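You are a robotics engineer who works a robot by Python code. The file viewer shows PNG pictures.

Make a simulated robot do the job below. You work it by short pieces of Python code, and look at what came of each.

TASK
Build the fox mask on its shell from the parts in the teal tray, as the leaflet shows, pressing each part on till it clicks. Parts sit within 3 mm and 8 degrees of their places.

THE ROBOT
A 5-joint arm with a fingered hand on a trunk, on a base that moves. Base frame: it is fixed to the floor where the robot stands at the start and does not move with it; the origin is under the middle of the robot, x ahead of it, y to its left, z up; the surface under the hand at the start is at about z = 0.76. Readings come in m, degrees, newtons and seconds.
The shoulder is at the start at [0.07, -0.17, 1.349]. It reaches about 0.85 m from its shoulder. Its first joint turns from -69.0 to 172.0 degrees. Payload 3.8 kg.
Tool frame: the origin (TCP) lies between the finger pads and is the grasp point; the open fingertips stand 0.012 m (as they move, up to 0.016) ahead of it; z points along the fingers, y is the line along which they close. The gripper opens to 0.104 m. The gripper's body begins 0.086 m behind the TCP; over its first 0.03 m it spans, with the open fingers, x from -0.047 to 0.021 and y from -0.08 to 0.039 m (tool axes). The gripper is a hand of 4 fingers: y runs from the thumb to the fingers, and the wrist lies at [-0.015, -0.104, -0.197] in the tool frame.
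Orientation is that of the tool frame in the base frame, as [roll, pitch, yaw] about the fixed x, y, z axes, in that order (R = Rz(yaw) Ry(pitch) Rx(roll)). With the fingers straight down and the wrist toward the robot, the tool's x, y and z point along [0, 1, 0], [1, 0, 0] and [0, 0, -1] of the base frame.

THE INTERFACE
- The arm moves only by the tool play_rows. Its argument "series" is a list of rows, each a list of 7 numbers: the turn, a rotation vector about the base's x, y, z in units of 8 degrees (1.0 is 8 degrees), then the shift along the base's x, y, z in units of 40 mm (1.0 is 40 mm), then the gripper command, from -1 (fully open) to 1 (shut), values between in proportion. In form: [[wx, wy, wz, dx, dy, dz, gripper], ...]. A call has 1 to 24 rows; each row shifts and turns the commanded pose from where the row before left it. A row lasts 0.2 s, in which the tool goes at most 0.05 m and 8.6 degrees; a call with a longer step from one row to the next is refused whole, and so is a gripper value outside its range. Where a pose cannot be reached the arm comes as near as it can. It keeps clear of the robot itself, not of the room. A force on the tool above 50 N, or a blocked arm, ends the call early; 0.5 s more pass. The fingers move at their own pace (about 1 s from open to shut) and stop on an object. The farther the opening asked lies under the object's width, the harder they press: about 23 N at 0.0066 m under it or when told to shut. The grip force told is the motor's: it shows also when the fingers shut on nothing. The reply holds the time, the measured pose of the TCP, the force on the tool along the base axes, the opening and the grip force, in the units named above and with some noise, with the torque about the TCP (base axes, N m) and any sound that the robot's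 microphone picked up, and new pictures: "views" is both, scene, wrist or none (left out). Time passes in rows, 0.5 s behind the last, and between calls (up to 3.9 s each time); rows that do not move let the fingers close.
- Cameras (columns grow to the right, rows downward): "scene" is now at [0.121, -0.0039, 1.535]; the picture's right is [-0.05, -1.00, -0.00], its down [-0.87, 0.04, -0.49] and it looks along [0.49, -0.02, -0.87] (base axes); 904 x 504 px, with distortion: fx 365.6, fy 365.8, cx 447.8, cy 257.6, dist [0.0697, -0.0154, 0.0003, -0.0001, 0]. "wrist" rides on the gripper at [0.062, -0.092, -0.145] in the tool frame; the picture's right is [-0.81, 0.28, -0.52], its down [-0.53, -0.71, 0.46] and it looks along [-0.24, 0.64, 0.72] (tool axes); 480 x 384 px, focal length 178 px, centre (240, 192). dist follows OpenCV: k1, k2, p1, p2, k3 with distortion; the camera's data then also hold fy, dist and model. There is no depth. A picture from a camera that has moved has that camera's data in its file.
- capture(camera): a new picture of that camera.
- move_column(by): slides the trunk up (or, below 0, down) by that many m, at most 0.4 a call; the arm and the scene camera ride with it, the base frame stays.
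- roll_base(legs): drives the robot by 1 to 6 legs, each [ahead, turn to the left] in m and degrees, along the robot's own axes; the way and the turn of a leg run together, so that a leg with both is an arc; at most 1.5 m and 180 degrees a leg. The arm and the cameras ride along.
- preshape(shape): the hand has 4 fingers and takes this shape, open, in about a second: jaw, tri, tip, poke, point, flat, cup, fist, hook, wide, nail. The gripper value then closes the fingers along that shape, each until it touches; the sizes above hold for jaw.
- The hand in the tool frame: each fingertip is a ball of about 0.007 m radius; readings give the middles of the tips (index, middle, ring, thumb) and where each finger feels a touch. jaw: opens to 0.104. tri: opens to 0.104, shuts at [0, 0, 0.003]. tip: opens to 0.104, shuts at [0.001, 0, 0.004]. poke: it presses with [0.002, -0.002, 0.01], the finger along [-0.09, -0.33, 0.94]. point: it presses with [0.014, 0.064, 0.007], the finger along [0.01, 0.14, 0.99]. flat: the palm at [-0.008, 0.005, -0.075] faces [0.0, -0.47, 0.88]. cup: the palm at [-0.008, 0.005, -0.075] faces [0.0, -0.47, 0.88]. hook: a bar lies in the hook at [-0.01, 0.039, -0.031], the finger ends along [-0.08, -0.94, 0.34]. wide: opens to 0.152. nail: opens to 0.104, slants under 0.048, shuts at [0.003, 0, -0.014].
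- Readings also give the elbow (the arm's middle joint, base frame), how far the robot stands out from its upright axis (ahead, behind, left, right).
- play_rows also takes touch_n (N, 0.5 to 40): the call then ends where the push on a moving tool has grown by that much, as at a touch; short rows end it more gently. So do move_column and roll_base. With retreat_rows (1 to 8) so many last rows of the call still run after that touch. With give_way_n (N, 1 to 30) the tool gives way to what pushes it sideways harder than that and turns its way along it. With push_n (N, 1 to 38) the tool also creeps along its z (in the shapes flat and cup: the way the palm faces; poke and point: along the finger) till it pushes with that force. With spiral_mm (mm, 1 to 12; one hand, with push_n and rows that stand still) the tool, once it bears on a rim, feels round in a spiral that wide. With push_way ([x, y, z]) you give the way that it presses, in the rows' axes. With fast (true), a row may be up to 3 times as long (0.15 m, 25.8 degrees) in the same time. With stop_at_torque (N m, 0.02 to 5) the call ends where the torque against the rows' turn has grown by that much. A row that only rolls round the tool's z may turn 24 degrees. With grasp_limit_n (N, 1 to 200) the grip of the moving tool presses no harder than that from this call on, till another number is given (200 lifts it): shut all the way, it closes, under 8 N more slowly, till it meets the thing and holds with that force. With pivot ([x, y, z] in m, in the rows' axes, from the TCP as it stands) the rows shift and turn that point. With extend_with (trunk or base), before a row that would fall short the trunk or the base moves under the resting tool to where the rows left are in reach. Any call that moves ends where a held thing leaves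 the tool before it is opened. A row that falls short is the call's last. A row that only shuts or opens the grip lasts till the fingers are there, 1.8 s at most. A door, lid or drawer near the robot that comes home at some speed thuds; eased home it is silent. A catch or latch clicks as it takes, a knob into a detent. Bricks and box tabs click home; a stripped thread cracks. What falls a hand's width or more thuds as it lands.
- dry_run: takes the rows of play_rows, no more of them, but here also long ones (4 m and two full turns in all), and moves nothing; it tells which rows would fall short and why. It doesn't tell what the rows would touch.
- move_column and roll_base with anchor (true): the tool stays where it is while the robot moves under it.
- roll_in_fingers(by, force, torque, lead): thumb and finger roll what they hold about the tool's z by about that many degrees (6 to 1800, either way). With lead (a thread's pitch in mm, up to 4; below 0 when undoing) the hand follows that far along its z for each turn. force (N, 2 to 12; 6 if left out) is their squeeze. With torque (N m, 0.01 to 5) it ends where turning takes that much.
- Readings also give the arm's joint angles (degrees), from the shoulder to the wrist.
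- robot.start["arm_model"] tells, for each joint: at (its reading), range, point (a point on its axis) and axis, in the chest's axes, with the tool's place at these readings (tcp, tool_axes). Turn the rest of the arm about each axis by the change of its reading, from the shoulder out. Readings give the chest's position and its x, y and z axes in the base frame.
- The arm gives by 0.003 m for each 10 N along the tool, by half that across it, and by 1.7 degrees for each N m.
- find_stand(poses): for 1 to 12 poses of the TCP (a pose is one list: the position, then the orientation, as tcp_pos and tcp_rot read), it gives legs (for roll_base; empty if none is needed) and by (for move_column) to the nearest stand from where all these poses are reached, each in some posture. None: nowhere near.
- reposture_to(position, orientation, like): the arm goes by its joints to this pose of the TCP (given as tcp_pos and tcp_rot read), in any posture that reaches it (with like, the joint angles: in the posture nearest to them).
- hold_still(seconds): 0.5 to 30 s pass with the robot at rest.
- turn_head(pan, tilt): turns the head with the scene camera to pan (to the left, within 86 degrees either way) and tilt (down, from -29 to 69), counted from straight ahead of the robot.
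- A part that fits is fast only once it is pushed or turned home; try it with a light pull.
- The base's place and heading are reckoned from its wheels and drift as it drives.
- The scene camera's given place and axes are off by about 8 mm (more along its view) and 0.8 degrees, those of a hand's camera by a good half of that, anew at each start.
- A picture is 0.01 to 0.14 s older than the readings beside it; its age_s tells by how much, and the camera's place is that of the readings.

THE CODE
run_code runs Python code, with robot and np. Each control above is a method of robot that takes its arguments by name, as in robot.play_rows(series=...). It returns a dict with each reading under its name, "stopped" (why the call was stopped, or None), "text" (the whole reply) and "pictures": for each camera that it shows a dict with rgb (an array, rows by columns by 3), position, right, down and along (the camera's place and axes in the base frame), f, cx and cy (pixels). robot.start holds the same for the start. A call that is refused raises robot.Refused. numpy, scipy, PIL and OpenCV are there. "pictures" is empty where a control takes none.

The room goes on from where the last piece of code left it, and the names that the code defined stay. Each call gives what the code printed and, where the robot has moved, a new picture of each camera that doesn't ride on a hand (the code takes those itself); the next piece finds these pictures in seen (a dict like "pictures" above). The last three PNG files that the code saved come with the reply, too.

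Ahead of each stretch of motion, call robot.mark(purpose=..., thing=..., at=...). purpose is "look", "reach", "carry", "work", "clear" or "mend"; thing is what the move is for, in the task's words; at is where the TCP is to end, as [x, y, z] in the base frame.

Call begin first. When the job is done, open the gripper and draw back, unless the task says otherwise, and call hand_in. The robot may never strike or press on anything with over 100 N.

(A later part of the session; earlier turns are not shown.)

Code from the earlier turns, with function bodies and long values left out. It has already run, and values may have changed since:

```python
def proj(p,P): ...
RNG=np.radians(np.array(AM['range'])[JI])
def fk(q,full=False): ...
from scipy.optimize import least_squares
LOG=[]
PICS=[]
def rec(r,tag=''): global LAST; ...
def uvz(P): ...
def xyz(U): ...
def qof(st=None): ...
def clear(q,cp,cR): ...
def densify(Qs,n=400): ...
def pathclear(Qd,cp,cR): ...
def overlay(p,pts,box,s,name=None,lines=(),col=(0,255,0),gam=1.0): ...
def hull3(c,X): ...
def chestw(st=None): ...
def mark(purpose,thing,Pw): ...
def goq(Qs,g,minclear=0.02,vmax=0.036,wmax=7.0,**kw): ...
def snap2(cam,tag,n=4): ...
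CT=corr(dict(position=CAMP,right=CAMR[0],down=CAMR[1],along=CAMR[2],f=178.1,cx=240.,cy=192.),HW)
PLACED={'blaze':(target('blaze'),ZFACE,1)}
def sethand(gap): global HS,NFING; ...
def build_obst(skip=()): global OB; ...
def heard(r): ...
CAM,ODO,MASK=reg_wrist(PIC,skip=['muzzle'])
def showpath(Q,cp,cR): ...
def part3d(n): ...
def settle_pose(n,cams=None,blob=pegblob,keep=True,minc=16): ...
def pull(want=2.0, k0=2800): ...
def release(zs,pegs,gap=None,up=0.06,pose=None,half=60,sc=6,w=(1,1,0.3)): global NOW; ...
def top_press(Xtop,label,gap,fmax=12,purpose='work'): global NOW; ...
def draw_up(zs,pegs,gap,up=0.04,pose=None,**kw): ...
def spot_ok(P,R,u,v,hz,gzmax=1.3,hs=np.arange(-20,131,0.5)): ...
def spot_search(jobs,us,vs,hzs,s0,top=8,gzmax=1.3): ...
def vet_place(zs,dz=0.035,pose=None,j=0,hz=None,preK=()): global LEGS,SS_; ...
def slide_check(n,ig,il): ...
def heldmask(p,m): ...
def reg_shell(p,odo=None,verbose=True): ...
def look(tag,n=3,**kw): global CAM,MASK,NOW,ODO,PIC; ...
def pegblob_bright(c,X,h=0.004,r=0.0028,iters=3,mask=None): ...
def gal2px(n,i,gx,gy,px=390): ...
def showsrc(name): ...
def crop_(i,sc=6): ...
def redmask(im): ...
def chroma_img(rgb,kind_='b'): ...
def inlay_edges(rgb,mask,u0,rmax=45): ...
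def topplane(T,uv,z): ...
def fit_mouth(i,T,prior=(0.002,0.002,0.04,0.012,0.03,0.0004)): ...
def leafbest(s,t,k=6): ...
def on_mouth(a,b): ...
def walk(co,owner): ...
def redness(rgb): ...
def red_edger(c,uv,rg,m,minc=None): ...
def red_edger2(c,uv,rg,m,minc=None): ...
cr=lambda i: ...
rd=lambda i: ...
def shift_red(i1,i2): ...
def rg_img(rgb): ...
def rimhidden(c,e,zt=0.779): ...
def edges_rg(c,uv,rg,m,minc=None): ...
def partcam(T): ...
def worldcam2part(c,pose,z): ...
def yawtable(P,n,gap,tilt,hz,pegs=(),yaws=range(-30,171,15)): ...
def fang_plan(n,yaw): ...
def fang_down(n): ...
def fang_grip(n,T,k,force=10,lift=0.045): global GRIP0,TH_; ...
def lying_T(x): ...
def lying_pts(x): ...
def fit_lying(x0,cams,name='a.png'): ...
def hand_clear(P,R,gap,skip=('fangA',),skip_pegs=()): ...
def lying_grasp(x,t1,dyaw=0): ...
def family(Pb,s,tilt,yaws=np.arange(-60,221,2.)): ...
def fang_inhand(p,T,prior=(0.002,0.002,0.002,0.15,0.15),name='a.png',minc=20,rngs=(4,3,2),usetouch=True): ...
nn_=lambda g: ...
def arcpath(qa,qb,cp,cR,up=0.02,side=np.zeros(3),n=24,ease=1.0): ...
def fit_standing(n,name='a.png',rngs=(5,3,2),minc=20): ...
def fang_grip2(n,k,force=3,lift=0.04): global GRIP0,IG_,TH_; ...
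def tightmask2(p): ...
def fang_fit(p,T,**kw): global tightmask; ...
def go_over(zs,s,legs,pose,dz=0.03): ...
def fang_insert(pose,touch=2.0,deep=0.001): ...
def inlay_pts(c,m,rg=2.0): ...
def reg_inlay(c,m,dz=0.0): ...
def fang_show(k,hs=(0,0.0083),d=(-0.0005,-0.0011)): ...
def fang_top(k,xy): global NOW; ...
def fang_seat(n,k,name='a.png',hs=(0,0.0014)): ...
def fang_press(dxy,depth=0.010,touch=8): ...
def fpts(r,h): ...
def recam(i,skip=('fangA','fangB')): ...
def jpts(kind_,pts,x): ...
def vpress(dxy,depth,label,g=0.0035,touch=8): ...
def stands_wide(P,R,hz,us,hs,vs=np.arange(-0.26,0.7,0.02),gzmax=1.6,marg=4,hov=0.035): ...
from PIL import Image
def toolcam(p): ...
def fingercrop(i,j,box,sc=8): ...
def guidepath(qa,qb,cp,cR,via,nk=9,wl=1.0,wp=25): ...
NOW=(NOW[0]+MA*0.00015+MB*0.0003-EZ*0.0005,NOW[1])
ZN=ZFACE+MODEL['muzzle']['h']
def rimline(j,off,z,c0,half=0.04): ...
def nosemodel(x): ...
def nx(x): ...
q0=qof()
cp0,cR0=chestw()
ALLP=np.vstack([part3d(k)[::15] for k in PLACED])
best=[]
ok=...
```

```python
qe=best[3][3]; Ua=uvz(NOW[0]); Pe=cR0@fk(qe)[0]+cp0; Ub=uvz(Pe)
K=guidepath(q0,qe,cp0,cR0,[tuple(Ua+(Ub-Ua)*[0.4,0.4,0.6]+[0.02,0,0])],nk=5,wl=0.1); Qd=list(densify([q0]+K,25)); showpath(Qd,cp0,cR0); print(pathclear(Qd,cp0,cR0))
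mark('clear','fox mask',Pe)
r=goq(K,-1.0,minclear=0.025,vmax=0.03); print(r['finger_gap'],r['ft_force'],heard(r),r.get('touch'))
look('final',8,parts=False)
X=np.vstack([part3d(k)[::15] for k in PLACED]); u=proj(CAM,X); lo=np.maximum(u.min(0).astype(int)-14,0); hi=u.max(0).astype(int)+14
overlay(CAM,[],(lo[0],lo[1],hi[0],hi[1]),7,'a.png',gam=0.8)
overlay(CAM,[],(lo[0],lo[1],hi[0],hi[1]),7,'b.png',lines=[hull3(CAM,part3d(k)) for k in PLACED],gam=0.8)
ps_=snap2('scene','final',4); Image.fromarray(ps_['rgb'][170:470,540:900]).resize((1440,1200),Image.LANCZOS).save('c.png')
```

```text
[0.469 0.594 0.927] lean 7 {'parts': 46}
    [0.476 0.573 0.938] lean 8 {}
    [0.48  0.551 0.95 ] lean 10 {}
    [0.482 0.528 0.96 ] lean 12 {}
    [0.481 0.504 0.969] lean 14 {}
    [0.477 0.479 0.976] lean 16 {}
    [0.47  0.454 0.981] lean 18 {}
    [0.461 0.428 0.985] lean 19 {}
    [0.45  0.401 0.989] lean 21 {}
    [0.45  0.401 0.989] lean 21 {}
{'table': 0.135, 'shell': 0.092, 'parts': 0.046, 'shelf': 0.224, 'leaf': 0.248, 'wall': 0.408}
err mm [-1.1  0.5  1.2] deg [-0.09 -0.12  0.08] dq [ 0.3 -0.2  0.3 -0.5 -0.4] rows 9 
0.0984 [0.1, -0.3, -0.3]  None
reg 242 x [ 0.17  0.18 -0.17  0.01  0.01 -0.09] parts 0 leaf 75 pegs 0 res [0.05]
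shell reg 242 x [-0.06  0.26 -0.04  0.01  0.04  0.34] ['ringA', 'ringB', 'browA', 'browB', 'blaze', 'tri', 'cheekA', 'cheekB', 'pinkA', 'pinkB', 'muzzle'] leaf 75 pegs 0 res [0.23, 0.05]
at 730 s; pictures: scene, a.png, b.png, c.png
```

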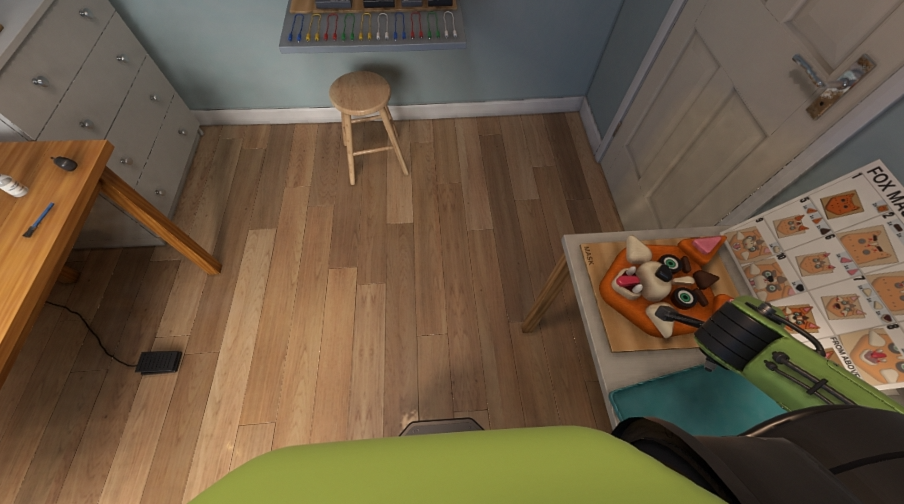

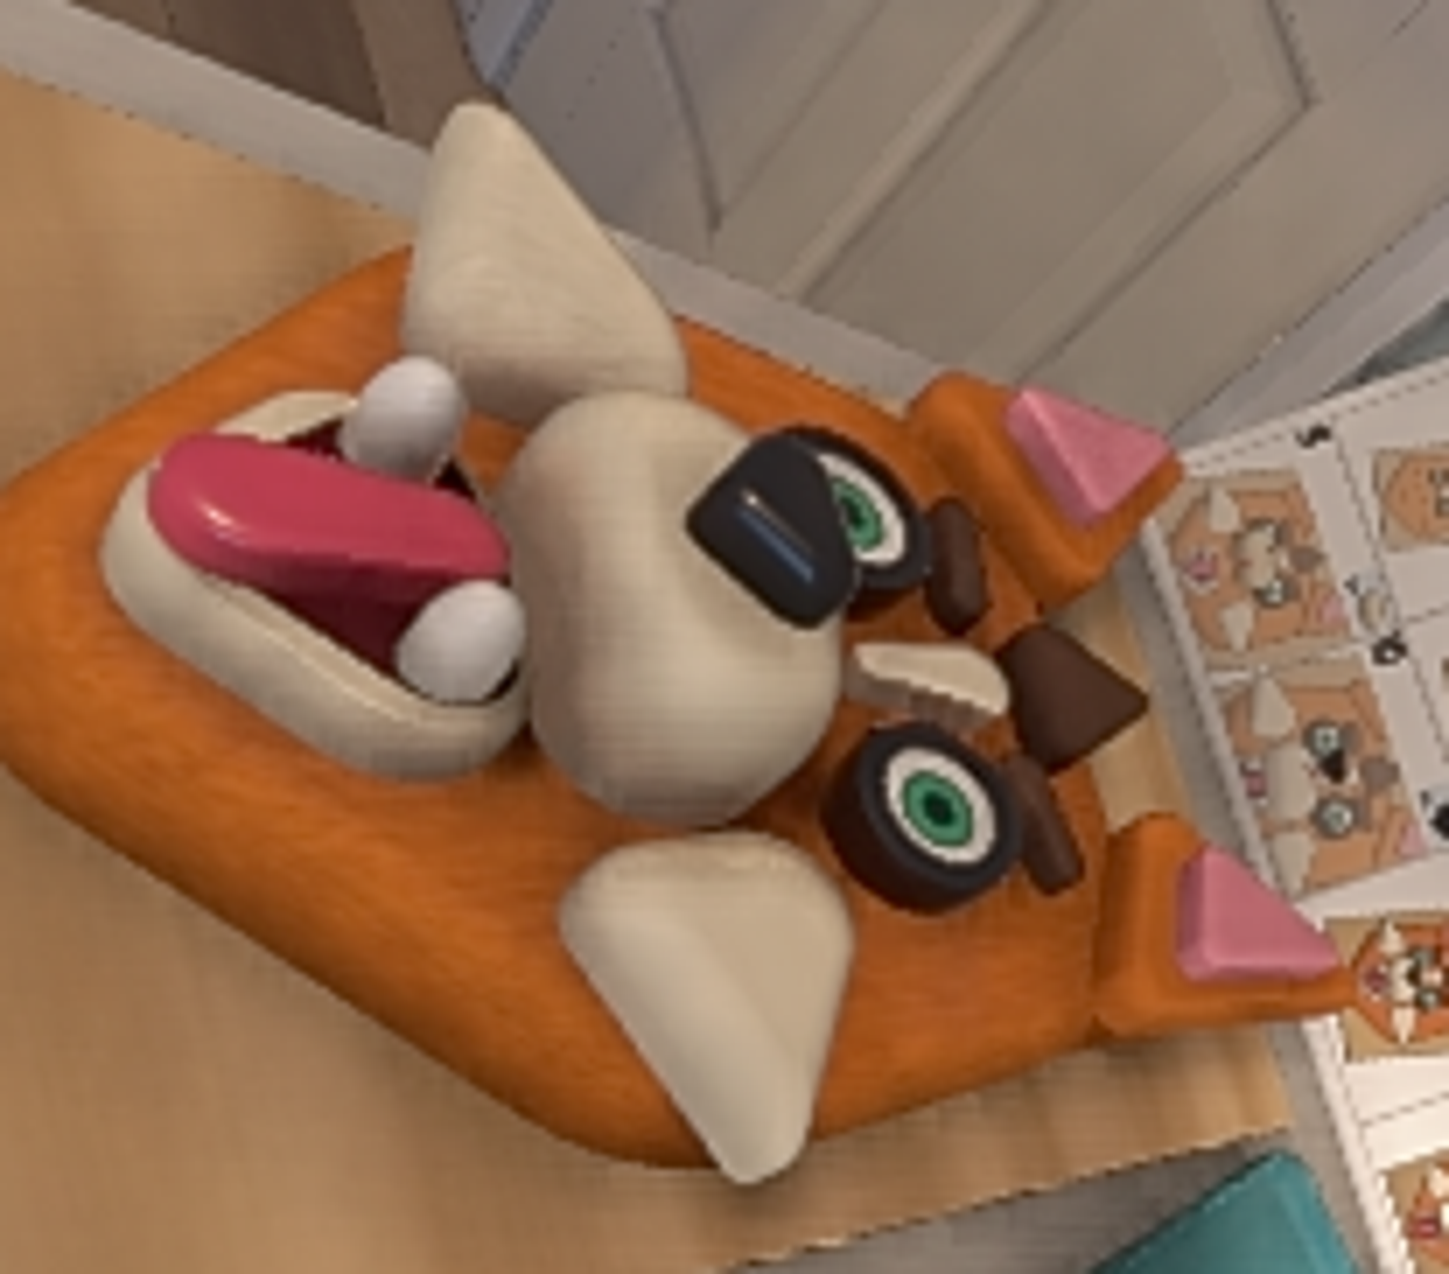

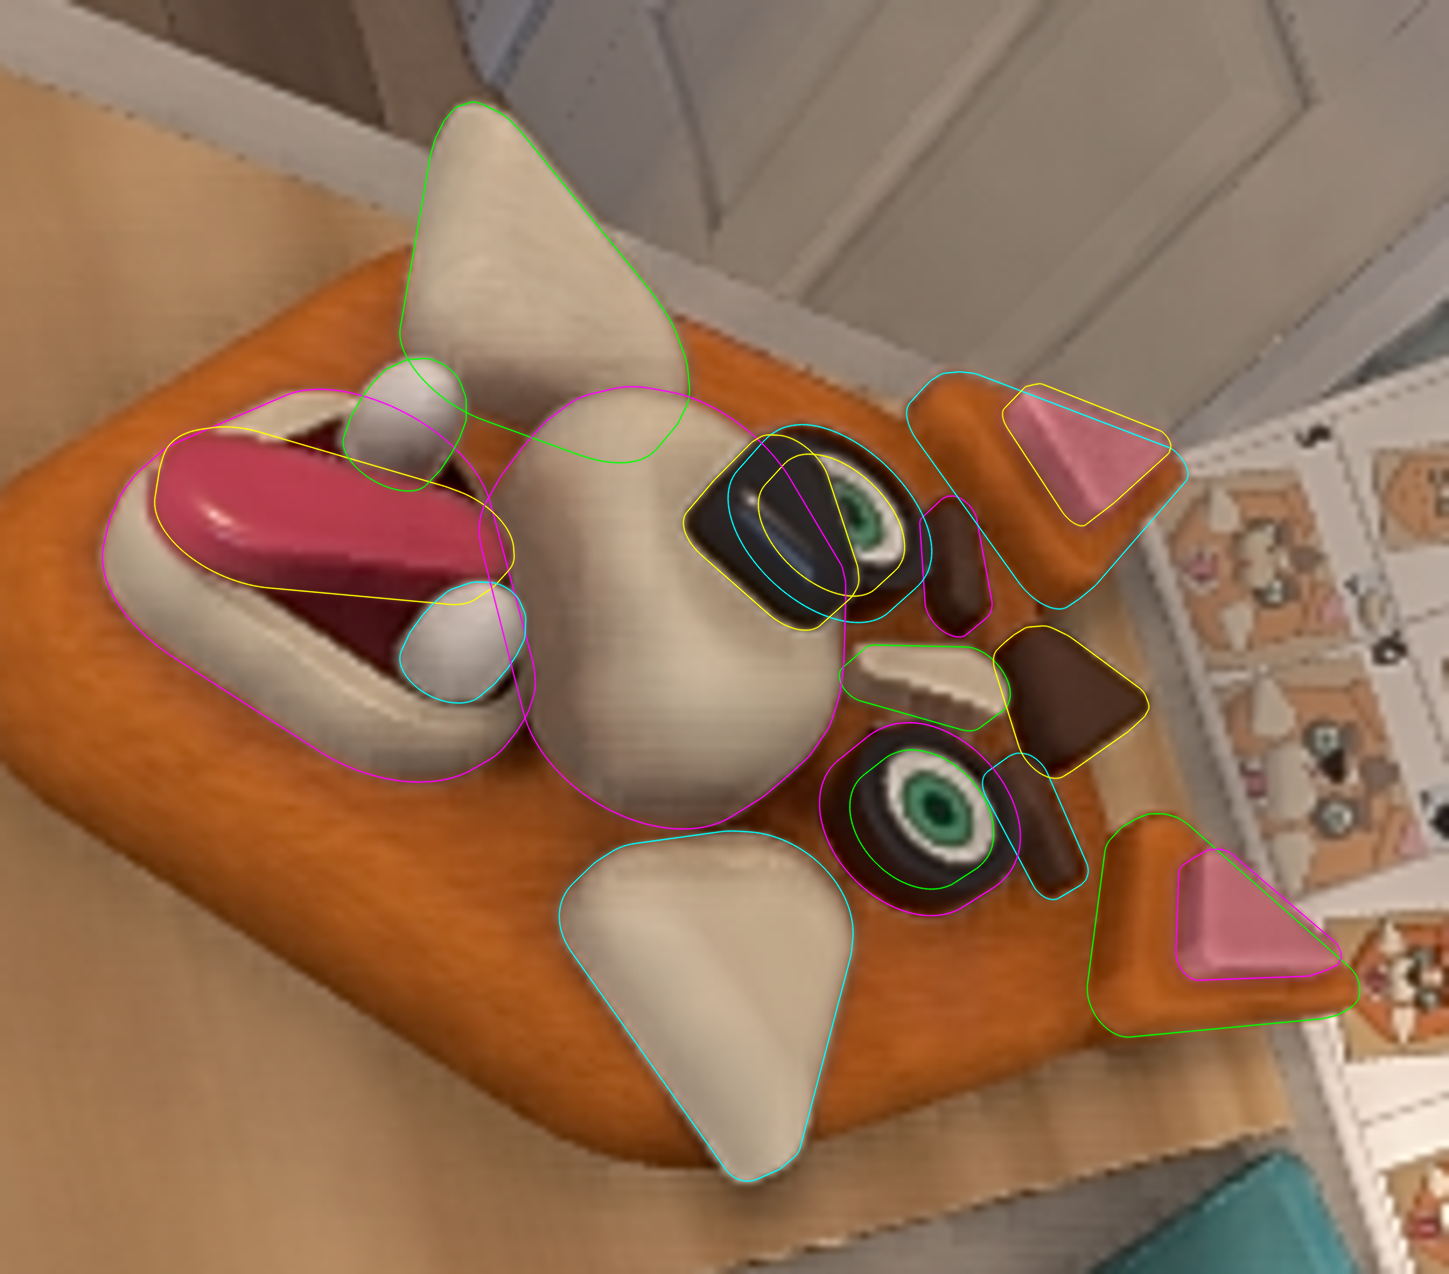

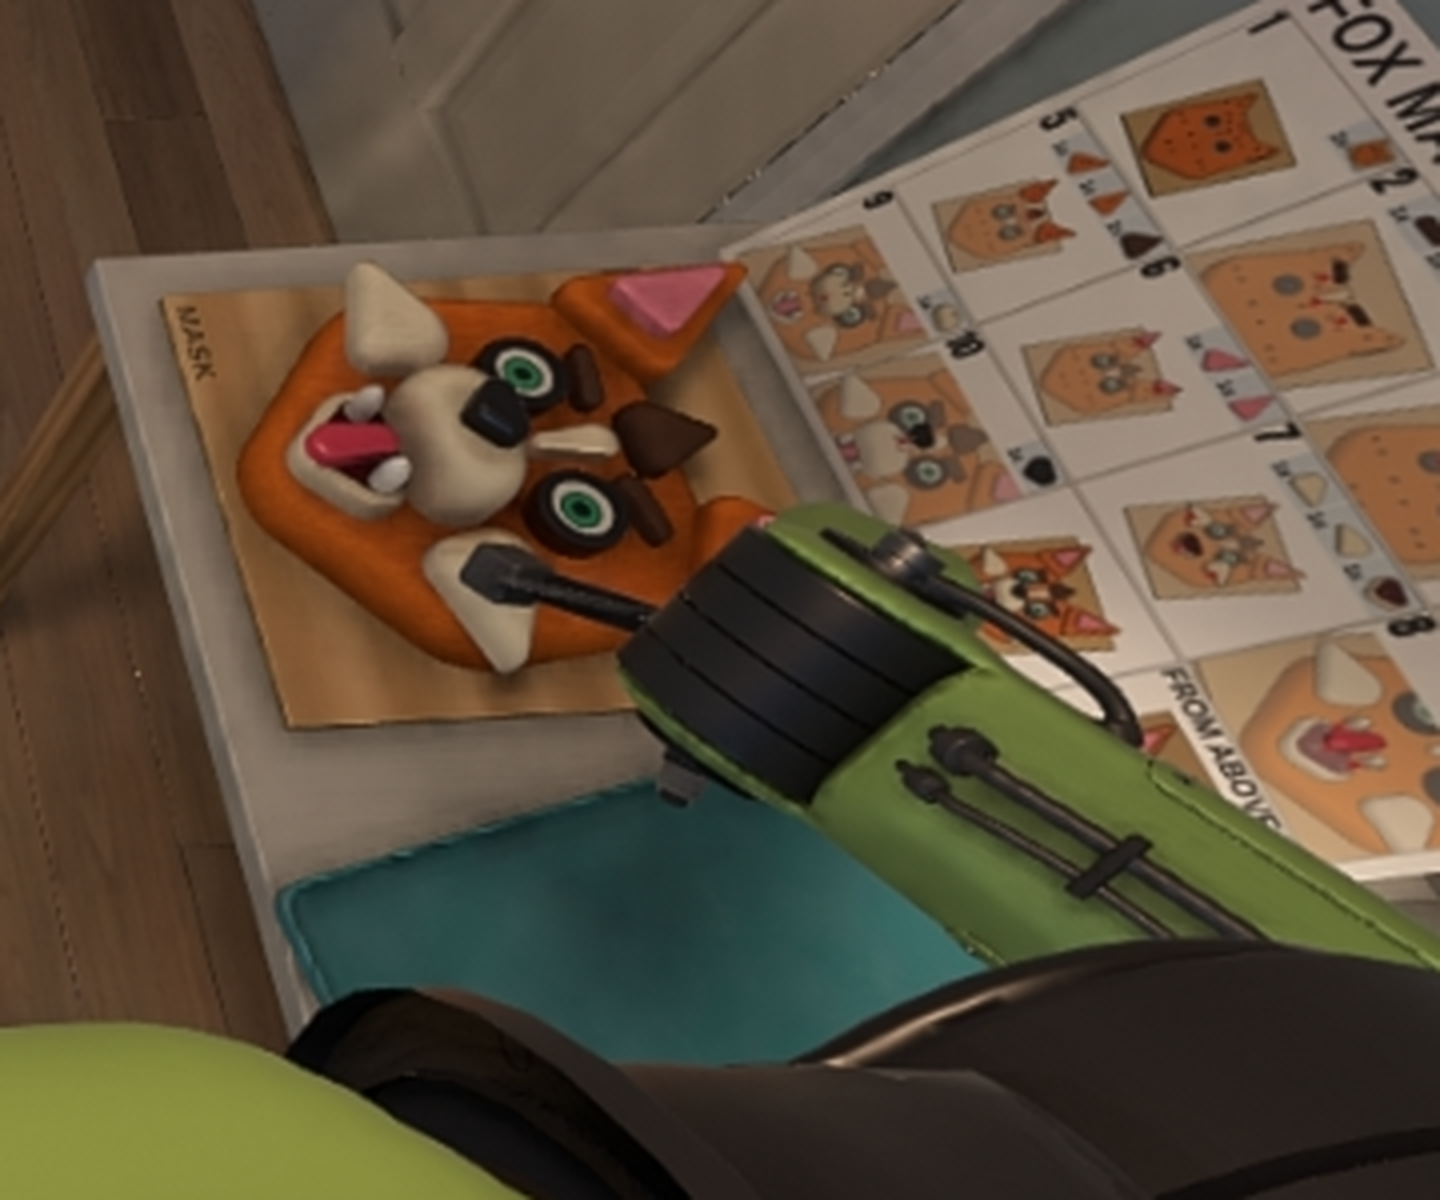

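```python
tags=[(p['state'].get('time_s',0),p['tag']) for p in PICS if p.get('state')]
for l in LOG:
    if isinstance(l,dict) and l.get('heard'):
        t_=l['time_s']; nx_=[tg for t2,tg in tags if t2>=t_-0.01][:1]; pv=[tg for t2,tg in tags if t2<t_-0.01][-1:]; print(t_,l['heard'],pv,nx_)
print(len(PLACED),list(PLACED))
te=[t2 for t2,tg in tags if tg.startswith('eye')]; print(min(te),max(te))
for l in LOG:
    if isinstance(l,dict) and min(te)<=l.get('time_s',0)<=max(te)+3 and l.get('ft_force') is not None and l['ft_force'][2]>4: print('eye press',l['time_s'],l['ft_force'],l.get('finger_gap'),[tg for t2,tg in tags if t2>=l['time_s']-0.01][:1])
print('largest force read',max(np.linalg.norm(l['ft_force']) for l in LOG if isinstance(l,dict) and l.get('ft_force') is not None))
Image.fromarray(PIC['rgb']).resize((1440,1152),Image.LANCZOS).save('a.png')
```

```text
61.2 snap ['blaze_near'] ['blaze_touch']
94.3 snap ['browB_over'] ['browB_seat']
123.1 snap ['browA_over'] ['browA_seat']
224.8 snap ['ringB_over'] ['ringB_seat']
250.5 snap ['ringA_over'] ['ringA_seat']
278.8 snap ['tri_over'] ['tri_seat']
280.0 pop ['tri_seat'] ['tri_done']
296.2 snap ['tri_regrip2'] ['tri_pull']
326.7 snap ['earB_over'] ['earB_seat']
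358.9 snap ['earA_over2'] ['earA_seat']
384.9 snap ['pinkA_over'] ['pinkA_seat']
425.8 snap ['toppress'] ['pinkB_top']
467.0 snap ['toppress'] ['cheekA_done']
500.2 snap ['toppress'] ['cheekB_done']
523.0 snap ['mouth_over'] ['mouth_seat']
551.7 snap ['tongue_seat'] ['tongue_seat2']
615.0 snap ['fangA_top'] ['fangA_pressed']
654.3 snap ['fangB_top2'] ['fangB_pressed2']
692.8 snap ['muzzle_near2'] ['muzzle_seat']
722.0 snap ['nose_on'] ['nose_seat']
20 ['blaze', 'browB', 'browA', 'eyeB', 'eyeA', 'ringB', 'ringA', 'tri', 'earB', 'earA', 'pinkA', 'pinkB', 'cheekA', 'cheekB', 'mouth', 'tongue', 'fangA', 'fangB', 'muzzle', 'nose']
133.0 210.6
eye press 158.6 [-0.4, -2.5, 4.7] 0.0318 ['eyeB_seat']
eye press 160.0 [-1.9, -1.7, 6.3] 0.0326 ['eyeB_seat2']
eye press 161.4 [-2.2, -3.6, 11.9] 0.032 ['eyeB_seat3']
eye press 162.5 [-1.0, -0.4, 4.1] 0.0318 ['eyeB_pull']
eye press 171.3 [-1.7, -1.7, 4.5] 0.0326 ['eyeB_seat']
eye press 180.1 [-0.2, -1.2, 7.9] 0.0 ['eyeB_done']
eye press 182.1 [-1.0, -2.7, 13.5] 0.0 ['eyeB_done']
eye press 184.0 [-2.4, -2.9, 18.6] 0.0 ['eyeB_done']
eye press 205.8 [-0.8, 0.6, 4.9] 0.0302 ['eyeA_seat']
eye press 207.1 [0.5, -0.3, 6.0] 0.031 ['eyeA_done']
largest force read 18.977091452590937
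at 730 s; pictures: a.png
```

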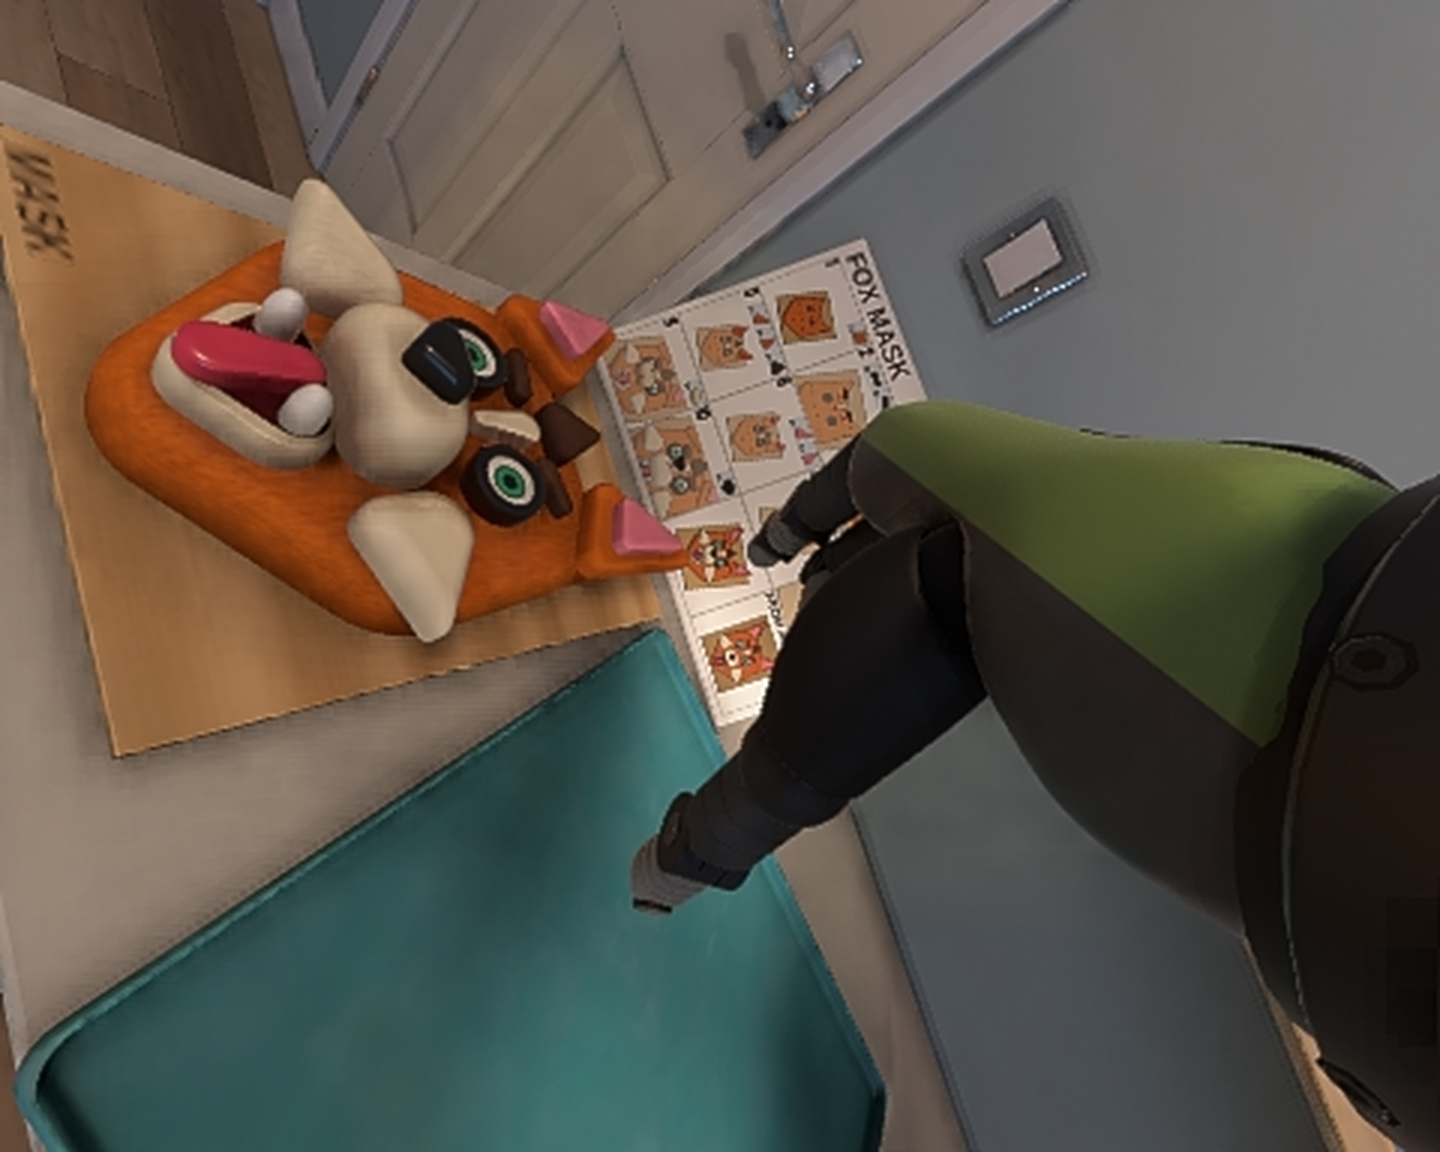

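Request:
hand_in()

```text
Handed in.
```

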